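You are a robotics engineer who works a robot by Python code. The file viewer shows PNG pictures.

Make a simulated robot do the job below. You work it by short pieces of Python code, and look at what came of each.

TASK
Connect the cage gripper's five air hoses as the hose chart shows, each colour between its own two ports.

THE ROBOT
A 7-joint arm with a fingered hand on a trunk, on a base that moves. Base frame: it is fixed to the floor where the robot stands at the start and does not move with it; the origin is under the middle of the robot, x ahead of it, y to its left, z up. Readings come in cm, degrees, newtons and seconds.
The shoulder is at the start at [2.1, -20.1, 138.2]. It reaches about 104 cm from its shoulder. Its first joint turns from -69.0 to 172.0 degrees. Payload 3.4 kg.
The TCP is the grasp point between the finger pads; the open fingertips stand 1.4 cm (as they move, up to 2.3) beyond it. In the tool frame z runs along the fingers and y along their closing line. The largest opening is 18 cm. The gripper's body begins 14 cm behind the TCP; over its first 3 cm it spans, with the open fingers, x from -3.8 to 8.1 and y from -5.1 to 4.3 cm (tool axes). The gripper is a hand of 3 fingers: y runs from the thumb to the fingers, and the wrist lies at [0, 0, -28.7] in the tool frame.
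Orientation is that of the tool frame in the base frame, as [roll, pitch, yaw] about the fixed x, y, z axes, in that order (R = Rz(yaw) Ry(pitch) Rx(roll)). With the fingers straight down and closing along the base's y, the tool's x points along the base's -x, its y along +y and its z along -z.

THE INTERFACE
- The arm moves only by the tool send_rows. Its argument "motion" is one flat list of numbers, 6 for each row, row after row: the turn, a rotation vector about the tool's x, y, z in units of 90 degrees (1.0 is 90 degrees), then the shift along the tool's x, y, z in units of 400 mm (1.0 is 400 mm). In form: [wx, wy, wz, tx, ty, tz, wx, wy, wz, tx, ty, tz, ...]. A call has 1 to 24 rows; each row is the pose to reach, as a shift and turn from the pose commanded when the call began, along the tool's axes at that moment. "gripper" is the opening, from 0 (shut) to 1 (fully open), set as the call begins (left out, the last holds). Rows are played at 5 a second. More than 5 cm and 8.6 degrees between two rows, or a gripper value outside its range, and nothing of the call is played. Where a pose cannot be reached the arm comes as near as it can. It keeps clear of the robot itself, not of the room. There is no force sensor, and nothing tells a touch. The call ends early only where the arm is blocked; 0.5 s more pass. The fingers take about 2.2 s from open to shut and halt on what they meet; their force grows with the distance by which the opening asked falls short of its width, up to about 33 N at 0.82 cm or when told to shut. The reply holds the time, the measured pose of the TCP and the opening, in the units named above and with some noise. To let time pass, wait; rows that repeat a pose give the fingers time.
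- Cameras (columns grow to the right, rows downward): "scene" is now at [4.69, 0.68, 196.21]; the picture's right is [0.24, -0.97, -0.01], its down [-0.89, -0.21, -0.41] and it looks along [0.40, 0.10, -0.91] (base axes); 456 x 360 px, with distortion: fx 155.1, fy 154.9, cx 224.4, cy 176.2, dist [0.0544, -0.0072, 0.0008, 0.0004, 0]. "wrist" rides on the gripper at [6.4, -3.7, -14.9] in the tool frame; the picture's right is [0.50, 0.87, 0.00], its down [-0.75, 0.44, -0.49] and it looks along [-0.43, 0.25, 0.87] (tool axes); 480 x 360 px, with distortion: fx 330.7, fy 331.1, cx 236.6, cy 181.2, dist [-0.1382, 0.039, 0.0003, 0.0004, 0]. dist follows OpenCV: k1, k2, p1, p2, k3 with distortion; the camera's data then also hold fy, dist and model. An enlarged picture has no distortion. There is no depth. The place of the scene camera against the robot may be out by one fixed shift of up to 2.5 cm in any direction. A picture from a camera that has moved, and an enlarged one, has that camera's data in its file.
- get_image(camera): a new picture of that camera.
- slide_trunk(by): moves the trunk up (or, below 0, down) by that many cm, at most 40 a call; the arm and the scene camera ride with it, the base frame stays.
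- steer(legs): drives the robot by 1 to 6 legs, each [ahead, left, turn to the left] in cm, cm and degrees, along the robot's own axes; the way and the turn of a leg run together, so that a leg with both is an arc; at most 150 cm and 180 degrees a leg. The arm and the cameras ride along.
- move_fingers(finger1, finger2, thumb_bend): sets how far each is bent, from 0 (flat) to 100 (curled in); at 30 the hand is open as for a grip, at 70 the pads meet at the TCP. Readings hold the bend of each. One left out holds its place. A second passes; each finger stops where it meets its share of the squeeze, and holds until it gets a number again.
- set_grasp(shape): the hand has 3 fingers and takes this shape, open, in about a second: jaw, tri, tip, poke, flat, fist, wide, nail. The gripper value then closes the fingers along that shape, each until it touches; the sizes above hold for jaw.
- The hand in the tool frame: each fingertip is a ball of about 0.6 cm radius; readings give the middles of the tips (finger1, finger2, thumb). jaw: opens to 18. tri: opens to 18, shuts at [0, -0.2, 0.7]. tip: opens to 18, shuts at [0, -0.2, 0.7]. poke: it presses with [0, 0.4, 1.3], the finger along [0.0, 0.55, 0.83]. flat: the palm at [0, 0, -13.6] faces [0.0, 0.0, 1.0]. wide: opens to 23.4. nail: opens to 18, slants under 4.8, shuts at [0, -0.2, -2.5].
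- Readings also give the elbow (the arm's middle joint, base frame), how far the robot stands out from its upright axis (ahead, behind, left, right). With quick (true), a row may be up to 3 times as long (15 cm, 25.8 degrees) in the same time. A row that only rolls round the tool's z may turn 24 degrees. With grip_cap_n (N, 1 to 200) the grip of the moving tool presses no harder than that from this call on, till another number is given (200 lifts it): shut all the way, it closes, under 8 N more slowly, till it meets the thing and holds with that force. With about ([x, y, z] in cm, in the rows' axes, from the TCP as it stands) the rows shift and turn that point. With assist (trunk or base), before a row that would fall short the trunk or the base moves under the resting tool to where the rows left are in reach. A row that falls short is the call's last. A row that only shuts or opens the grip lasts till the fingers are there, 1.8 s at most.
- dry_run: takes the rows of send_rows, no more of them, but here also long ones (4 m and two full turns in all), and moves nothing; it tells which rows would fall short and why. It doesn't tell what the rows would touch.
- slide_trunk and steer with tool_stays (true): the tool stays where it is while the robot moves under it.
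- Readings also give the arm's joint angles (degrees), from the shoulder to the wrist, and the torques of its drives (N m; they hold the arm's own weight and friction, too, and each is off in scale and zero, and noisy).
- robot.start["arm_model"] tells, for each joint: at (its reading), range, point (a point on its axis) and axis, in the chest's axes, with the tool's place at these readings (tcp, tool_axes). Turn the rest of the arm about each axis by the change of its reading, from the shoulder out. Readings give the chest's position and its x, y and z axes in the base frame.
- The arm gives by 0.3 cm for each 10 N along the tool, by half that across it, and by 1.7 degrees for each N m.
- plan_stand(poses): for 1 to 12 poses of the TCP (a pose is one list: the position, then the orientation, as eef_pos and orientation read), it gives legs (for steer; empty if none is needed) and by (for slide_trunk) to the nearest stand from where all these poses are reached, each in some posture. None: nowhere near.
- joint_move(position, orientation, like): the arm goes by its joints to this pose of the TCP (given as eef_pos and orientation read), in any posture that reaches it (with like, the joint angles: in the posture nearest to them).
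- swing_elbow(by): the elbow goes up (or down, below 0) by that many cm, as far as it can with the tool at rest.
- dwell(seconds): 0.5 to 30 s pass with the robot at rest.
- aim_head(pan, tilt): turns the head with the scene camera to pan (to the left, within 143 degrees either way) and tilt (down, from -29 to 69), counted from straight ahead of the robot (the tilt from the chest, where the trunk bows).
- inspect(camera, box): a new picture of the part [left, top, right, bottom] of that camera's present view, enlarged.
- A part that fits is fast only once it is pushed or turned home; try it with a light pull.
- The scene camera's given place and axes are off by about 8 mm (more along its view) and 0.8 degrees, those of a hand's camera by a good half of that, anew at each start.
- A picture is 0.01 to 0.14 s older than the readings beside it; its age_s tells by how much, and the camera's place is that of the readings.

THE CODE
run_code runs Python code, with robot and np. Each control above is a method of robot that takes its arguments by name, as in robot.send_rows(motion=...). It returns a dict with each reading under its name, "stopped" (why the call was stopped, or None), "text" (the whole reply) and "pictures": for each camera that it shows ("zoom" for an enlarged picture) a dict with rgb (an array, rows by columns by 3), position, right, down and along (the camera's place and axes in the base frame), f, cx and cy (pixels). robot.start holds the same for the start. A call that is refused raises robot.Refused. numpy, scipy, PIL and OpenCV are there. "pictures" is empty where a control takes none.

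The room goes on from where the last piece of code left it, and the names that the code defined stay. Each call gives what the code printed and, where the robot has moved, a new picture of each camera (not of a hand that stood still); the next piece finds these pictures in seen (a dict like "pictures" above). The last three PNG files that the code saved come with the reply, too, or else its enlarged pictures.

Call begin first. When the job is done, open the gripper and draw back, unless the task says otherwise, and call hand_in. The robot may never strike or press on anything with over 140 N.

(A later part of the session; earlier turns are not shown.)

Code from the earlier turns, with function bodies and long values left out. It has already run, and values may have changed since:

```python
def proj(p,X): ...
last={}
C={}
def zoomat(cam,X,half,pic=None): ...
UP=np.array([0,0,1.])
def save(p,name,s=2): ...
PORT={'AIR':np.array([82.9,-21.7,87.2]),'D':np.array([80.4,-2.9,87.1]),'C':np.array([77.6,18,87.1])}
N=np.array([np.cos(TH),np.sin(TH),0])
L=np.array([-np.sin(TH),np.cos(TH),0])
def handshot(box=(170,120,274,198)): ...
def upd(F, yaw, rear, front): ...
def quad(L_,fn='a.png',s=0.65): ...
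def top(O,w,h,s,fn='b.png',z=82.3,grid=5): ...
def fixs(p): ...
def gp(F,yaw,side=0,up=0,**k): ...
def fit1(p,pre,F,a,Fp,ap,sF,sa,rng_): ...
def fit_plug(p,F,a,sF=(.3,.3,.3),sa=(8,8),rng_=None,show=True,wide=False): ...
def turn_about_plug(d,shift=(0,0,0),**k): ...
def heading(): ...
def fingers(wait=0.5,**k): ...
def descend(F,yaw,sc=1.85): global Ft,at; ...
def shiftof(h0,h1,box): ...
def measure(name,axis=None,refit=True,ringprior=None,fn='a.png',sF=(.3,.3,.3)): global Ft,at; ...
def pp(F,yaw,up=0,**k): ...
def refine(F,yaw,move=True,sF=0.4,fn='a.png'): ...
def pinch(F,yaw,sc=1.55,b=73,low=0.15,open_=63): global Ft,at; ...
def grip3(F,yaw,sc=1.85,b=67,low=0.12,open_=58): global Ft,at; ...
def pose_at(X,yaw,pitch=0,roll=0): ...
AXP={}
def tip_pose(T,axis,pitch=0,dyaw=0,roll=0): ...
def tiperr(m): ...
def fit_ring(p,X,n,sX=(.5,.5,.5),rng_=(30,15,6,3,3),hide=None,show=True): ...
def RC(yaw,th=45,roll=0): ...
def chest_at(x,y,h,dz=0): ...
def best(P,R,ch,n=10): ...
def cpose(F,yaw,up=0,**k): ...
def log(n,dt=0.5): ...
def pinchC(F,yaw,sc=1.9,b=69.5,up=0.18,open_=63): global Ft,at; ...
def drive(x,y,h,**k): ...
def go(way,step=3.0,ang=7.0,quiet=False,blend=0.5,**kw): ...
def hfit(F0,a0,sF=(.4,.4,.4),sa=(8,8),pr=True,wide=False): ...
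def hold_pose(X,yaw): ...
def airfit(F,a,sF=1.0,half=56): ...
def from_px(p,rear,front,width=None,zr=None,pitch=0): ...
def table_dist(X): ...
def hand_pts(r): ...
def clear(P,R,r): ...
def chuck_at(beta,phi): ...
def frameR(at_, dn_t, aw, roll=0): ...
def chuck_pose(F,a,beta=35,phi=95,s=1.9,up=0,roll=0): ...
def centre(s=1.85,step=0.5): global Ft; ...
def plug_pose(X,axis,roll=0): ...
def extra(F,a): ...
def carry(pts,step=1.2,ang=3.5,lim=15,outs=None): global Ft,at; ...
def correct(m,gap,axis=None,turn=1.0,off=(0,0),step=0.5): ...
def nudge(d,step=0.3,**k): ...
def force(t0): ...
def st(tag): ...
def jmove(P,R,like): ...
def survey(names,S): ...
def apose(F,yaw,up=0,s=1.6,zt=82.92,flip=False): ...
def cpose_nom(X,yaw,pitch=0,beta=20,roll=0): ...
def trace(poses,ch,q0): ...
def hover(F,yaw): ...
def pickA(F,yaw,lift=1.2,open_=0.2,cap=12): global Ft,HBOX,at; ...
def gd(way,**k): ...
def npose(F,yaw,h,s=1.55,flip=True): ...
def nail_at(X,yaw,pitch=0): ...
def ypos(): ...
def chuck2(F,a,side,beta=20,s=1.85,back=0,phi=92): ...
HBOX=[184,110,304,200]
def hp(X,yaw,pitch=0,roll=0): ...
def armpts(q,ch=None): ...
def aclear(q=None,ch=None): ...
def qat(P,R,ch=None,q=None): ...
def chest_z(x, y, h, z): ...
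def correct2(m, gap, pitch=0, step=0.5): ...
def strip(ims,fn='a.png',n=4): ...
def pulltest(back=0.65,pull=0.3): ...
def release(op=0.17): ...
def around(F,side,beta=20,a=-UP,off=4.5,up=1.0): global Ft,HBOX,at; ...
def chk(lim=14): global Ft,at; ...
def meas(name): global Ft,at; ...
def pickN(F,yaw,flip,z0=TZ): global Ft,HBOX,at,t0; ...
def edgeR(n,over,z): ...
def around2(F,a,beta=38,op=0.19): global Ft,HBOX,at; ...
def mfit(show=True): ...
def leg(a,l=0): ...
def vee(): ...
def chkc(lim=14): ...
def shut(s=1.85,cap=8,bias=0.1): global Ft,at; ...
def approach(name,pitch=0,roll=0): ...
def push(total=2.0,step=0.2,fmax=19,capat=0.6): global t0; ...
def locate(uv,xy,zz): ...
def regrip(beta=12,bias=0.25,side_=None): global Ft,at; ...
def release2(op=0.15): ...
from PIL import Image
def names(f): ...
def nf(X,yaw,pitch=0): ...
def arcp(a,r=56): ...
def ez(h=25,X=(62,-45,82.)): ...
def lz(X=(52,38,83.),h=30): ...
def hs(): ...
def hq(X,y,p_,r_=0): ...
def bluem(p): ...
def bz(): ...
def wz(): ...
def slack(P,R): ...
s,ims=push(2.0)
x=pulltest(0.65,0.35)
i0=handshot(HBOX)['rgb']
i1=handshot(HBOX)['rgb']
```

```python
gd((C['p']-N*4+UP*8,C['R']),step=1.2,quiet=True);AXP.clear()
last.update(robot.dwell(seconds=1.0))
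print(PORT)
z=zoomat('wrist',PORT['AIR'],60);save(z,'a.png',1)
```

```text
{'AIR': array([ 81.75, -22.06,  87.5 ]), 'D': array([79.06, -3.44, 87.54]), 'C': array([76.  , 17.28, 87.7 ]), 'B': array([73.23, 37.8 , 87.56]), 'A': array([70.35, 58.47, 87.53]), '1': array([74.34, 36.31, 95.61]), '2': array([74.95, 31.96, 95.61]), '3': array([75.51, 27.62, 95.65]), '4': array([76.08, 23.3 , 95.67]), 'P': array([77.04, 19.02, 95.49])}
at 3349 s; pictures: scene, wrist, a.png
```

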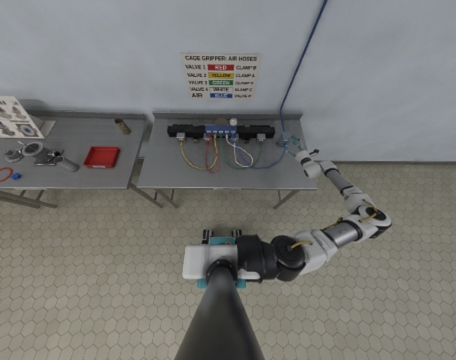

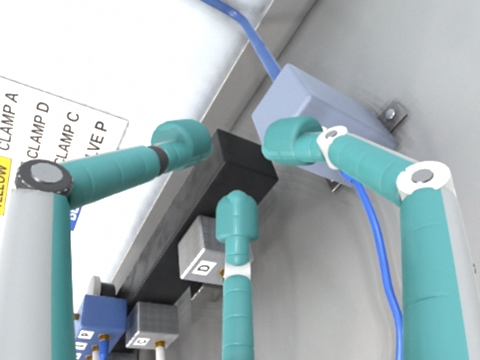

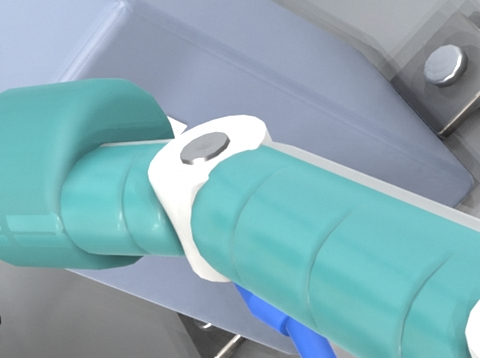

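```python
p=robot.get_image(camera='scene')['pictures']['scene']
z=zoomat('scene',np.array([68,18,87.]),75,pic=p);save(z,'a.png',2)
z=zoomat('scene',PORT['3'],25,pic=p);save(z,'b.png',2)
print(z['rgb'].shape, last['robot x, y, heading'], C)
```

```text
(360, 456, 3) [-6.03, 14.33, 7.8] {'p': array([ 74.07, -23.22,  98.91]), 'R': array([[ 0.27, -0.26,  0.93],
       [-0.96, -0.04,  0.27],
       [-0.03, -0.96, -0.26]])}
at 3349 s; pictures: a.png, b.png
```

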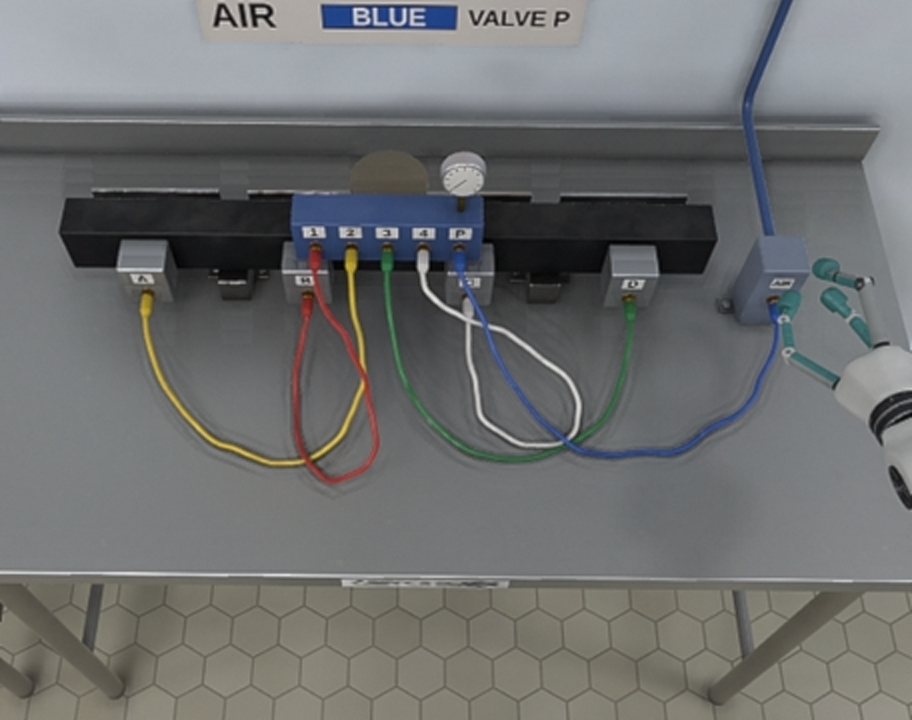

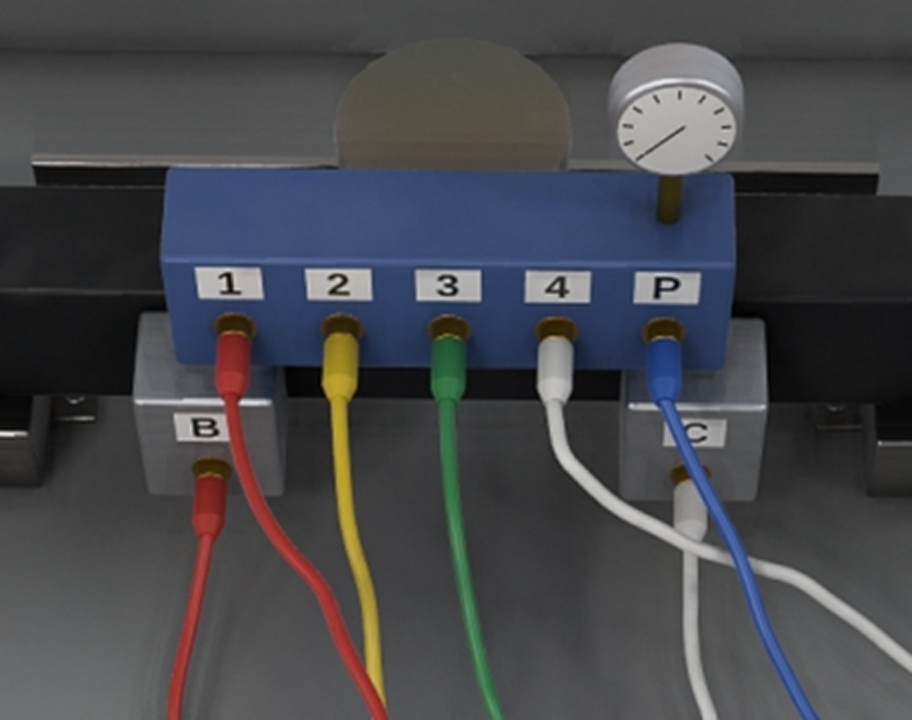

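```python
gd([(C['p']-N*8+UP*6,C['R'])],step=1.5,quiet=True)
last.update(robot.dwell(seconds=0.5))
p=robot.get_image(camera='scene')['pictures']['scene']
ims=[zoomat('scene',PORT[k]-N*1.5,8,pic=p)['rgb'] for k in ['A','B','C','D','AIR','P']]
Image.fromarray(np.vstack([np.hstack(ims[:3]),np.hstack(ims[3:])])).save('a.png')
pw=robot.get_image(camera='wrist')['pictures']['wrist']
for k in PORT: print(k,np.round(proj(pw,PORT[k])))
print(aclear())
```

```text
AIR [347. 119.]
D [256. 224.]
C [191. 296.]
B [151. 340.]
A [124. 370.]
1 [116. 330.]
2 [123. 321.]
3 [129. 312.]
4 [136. 302.]
P [145. 288.]
25.8
at 3352 s; pictures: scene, wrist, a.png
```

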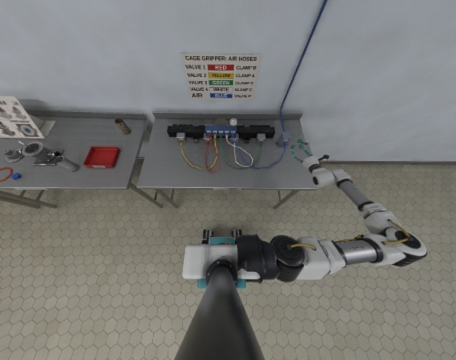

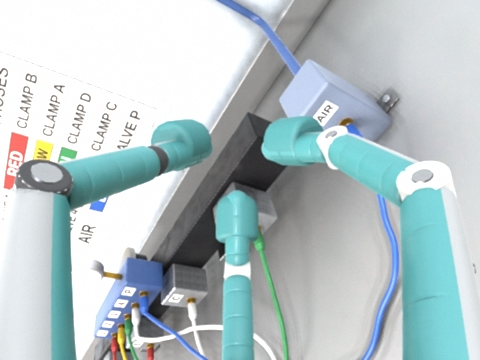

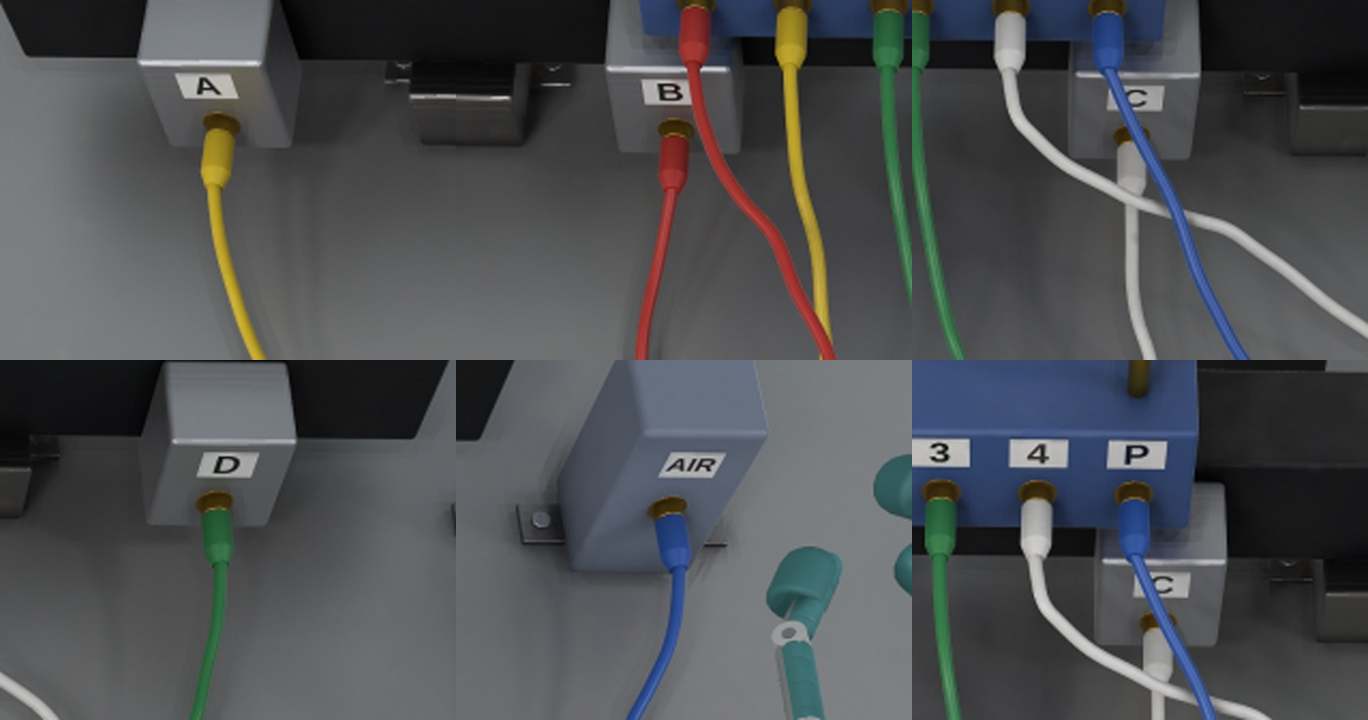

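```python
def wz(keys,half=30):
    pw=robot.get_image(camera='wrist')['pictures']['wrist']
    out=[]
    for k in keys:
        print(k,np.round(proj(pw,PORT[k])), round(float(np.linalg.norm(PORT[k]-np.array(pw['position']))),1))
        out.append(zoomat('wrist',PORT[k]-N*0.8,half,pic=pw)['rgb'])
    return out
a=wz(['AIR'])
drive(-9,34,8)
last.update(robot.dwell(seconds=0.5))
b=wz(['D','C','P','4','3'])
ims=a+b
Image.fromarray(np.vstack([np.hstack(ims[:3]),np.hstack(ims[3:])])).save('a.png')
```

```text
AIR [347. 119.] 38.3
base [-9.15, 33.64, 8.5] None tcp [63.3, -5.5, 104.76]
D [350. 110.] 38.2
C [250. 227.] 47.0
P [195. 215.] 45.4
4 [181. 236.] 48.1
3 [169. 252.] 51.4
at 3356 s; pictures: scene, wrist, a.png
```

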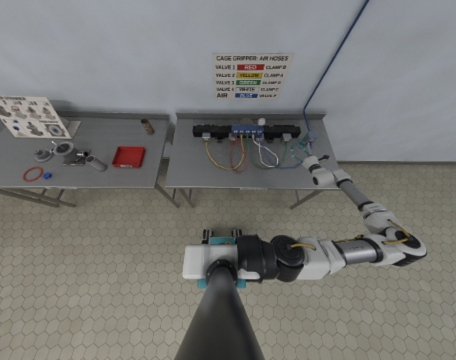

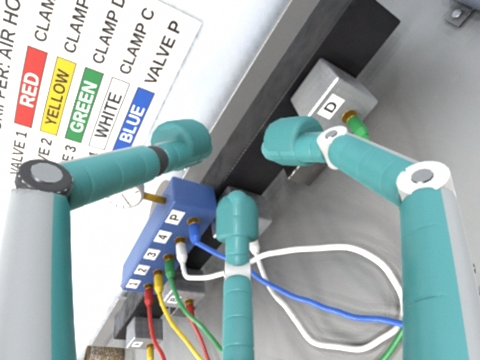

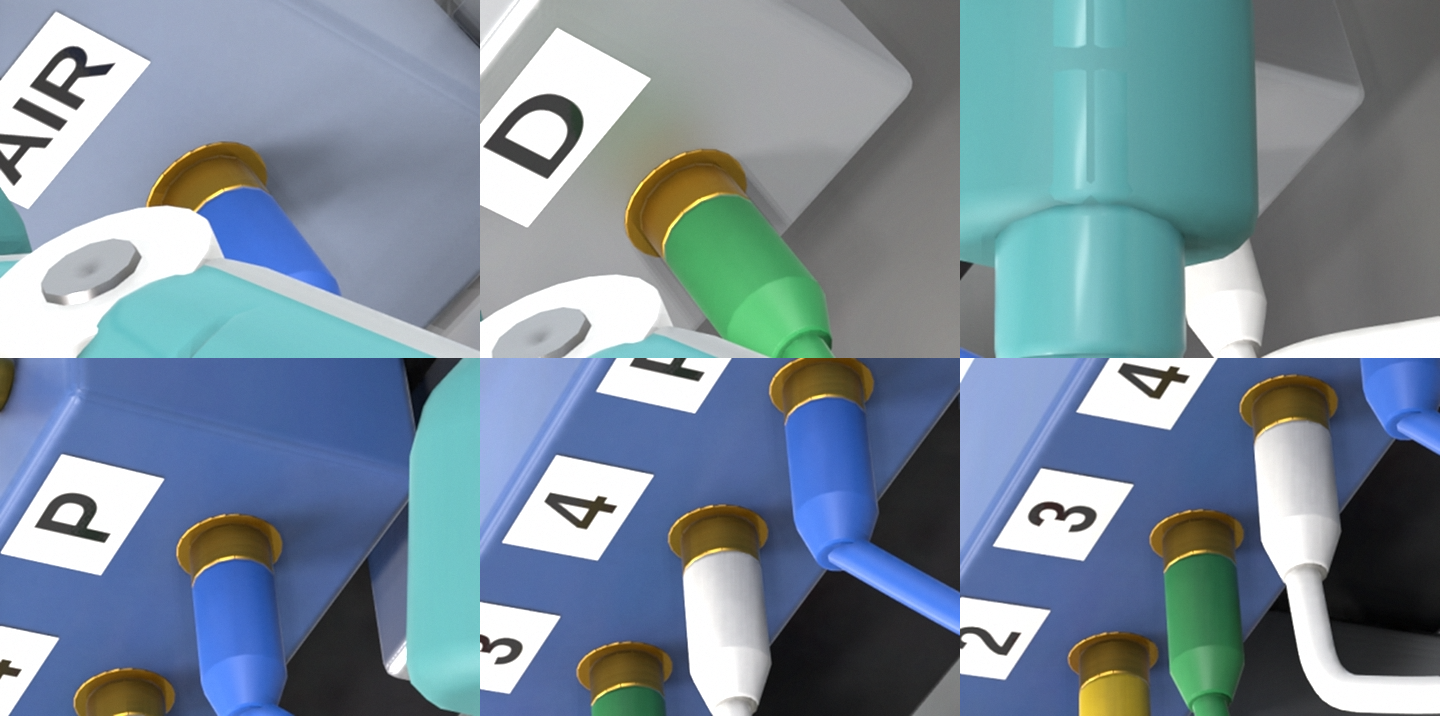

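```python
drive(-12,53,8)
last.update(robot.dwell(seconds=0.5))
a=wz(['C','2','1'])
drive(-15,73,8)
last.update(robot.dwell(seconds=0.5))
b=wz(['B','A','1'])
ims=a+b
Image.fromarray(np.vstack([np.hstack(ims[:3]),np.hstack(ims[3:])])).save('a.png')
```

```text
base [-12.44, 53.11, 8.3] None tcp [60.07, 13.83, 104.61]
C [339. 119.] 38.5
2 [214. 184.] 41.4
1 [199. 206.] 44.0
base [-14.89, 73.14, 8.3] None tcp [57.63, 33.94, 104.7]
B [340. 121.] 38.6
A [244. 232.] 48.2
1 [290.  75.] 34.4
at 3364 s; pictures: scene, wrist, a.png
```

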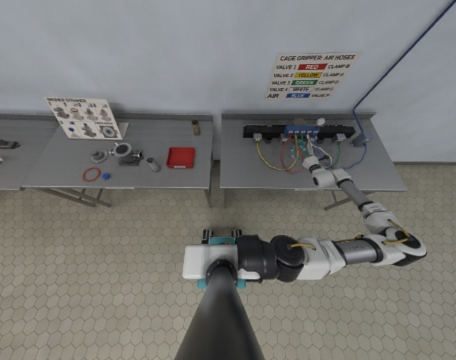

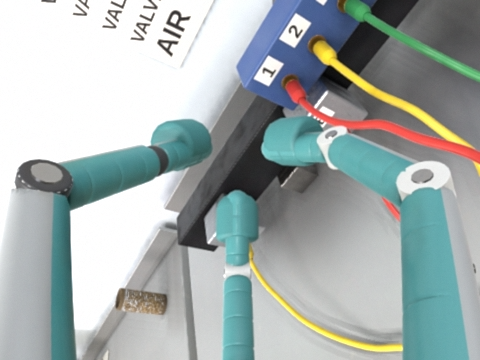

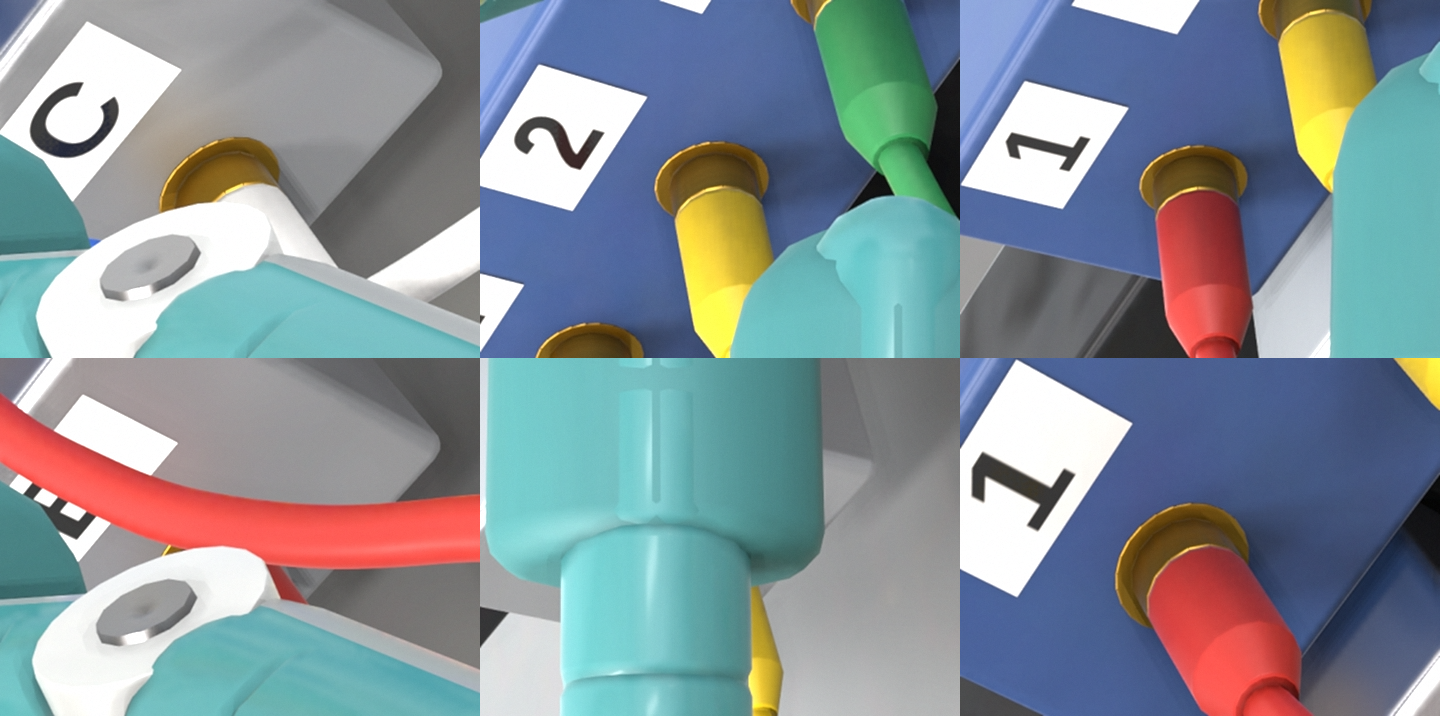

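```python
gd([(C['p']+L*8,C['R'])],step=1.5,quiet=True)
last.update(robot.dwell(seconds=0.5))
b=wz(['B','A'])
Image.fromarray(np.hstack(b)).save('a.png')
```

```text
B [390.  61.] 37.3
A [275. 196.] 43.5
at 3366 s; pictures: scene, wrist, a.png
```

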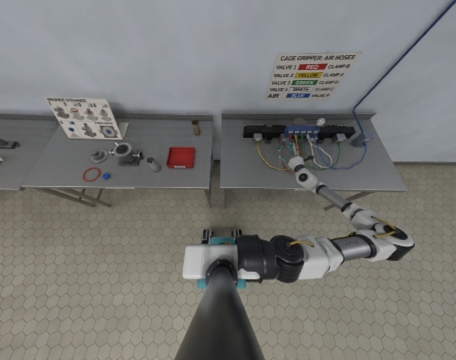

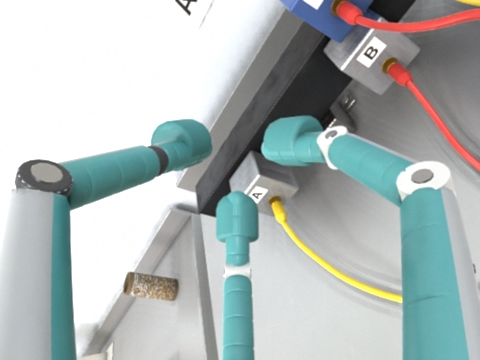

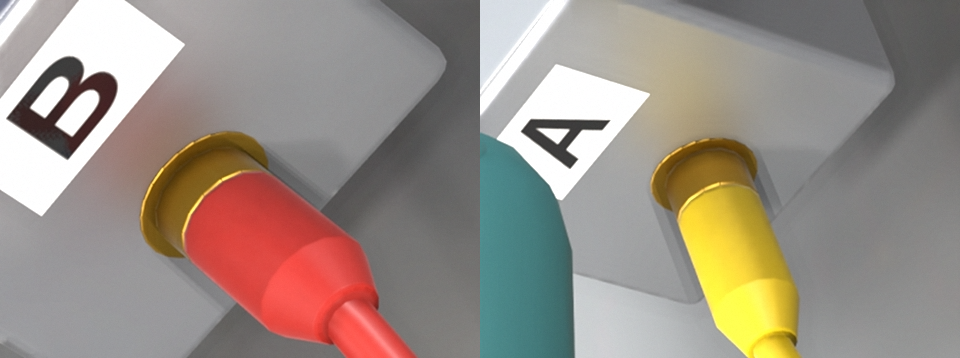

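```python
gd([(C['p']+UP*6,C['R'])],step=1.5,quiet=True)
drive(-38,60,8)
drive(-33,25,8)
robot.send_rows(motion=[0]*6,gripper=1.0)
last.update(robot.dwell(seconds=5))
p=robot.get_image(camera='scene')['pictures']['scene']
u,v=proj(p,np.array([76,18,95.]))
r=robot.inspect(camera='scene',box=[float(u-85),float(v-75),float(u+85),float(v+59)])
save(r['pictures']['zoom'],'a.png',2)
z=zoomat('scene',PORT['3'],22,pic=p);save(z,'b.png',2)
print(last['text'][:600])
```

```text
base [-38.05, 59.74, 8.3] None tcp [33.17, 28.69, 110.68]
base [-32.79, 25.19, 8.4] None tcp [38.32, -6.57, 110.69]
10.44 times; it has an f, cx and cy of its own
at 3383 s; pictures: scene, wrist, a.png, b.png
```

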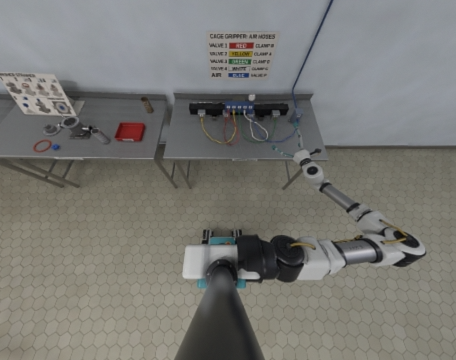

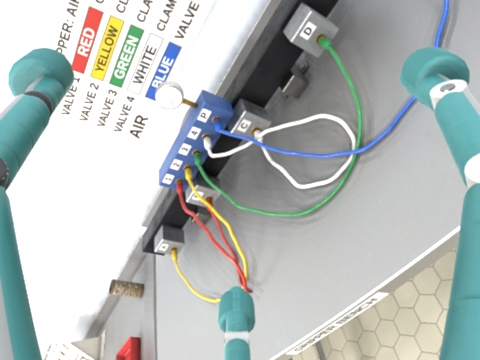

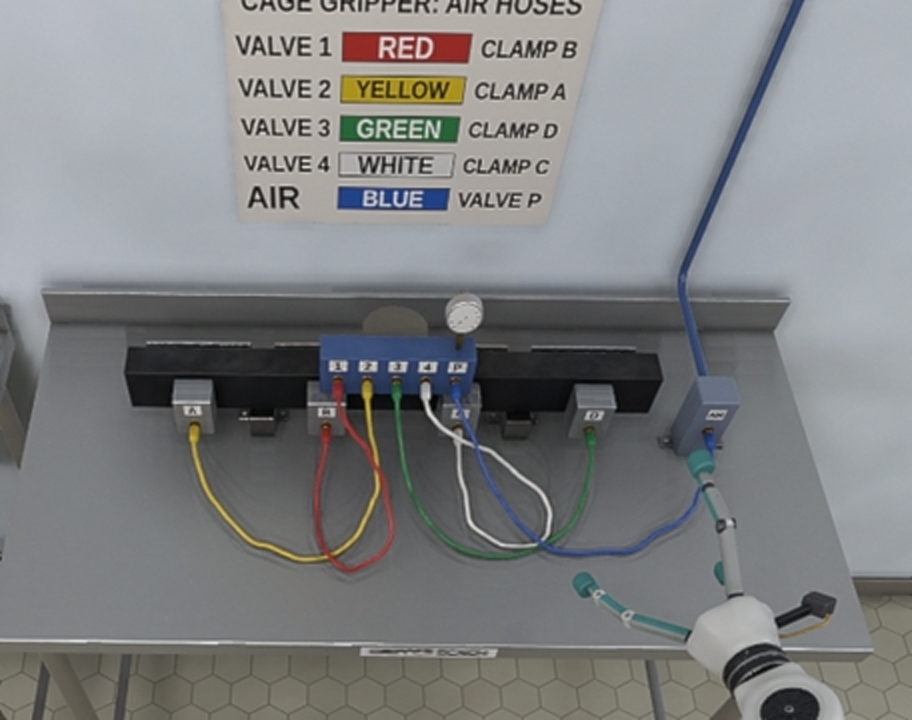

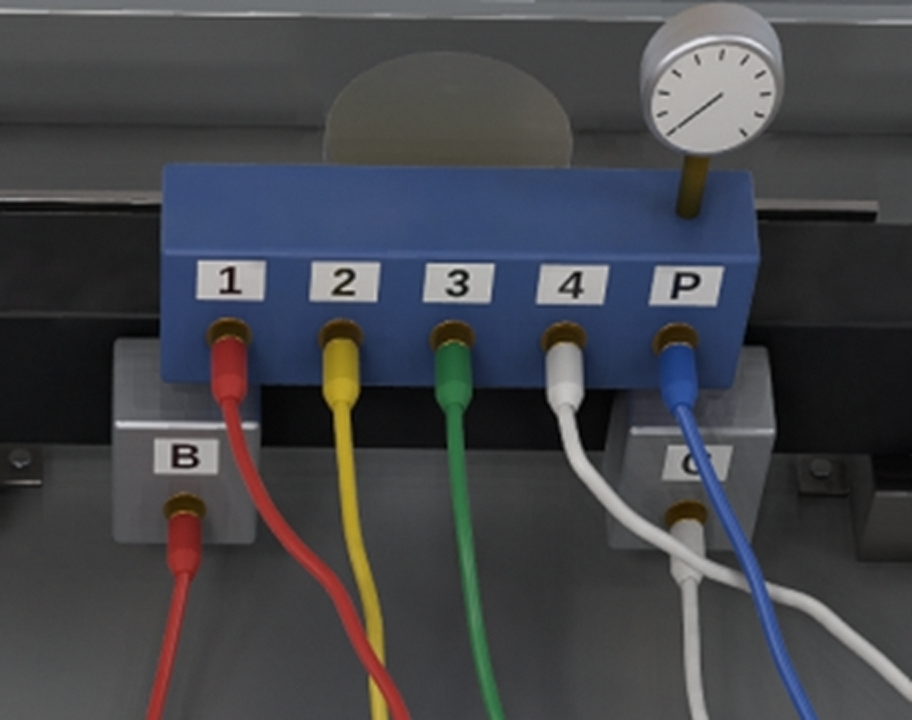

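Request:
hand_in()

```text
Handed in.
```

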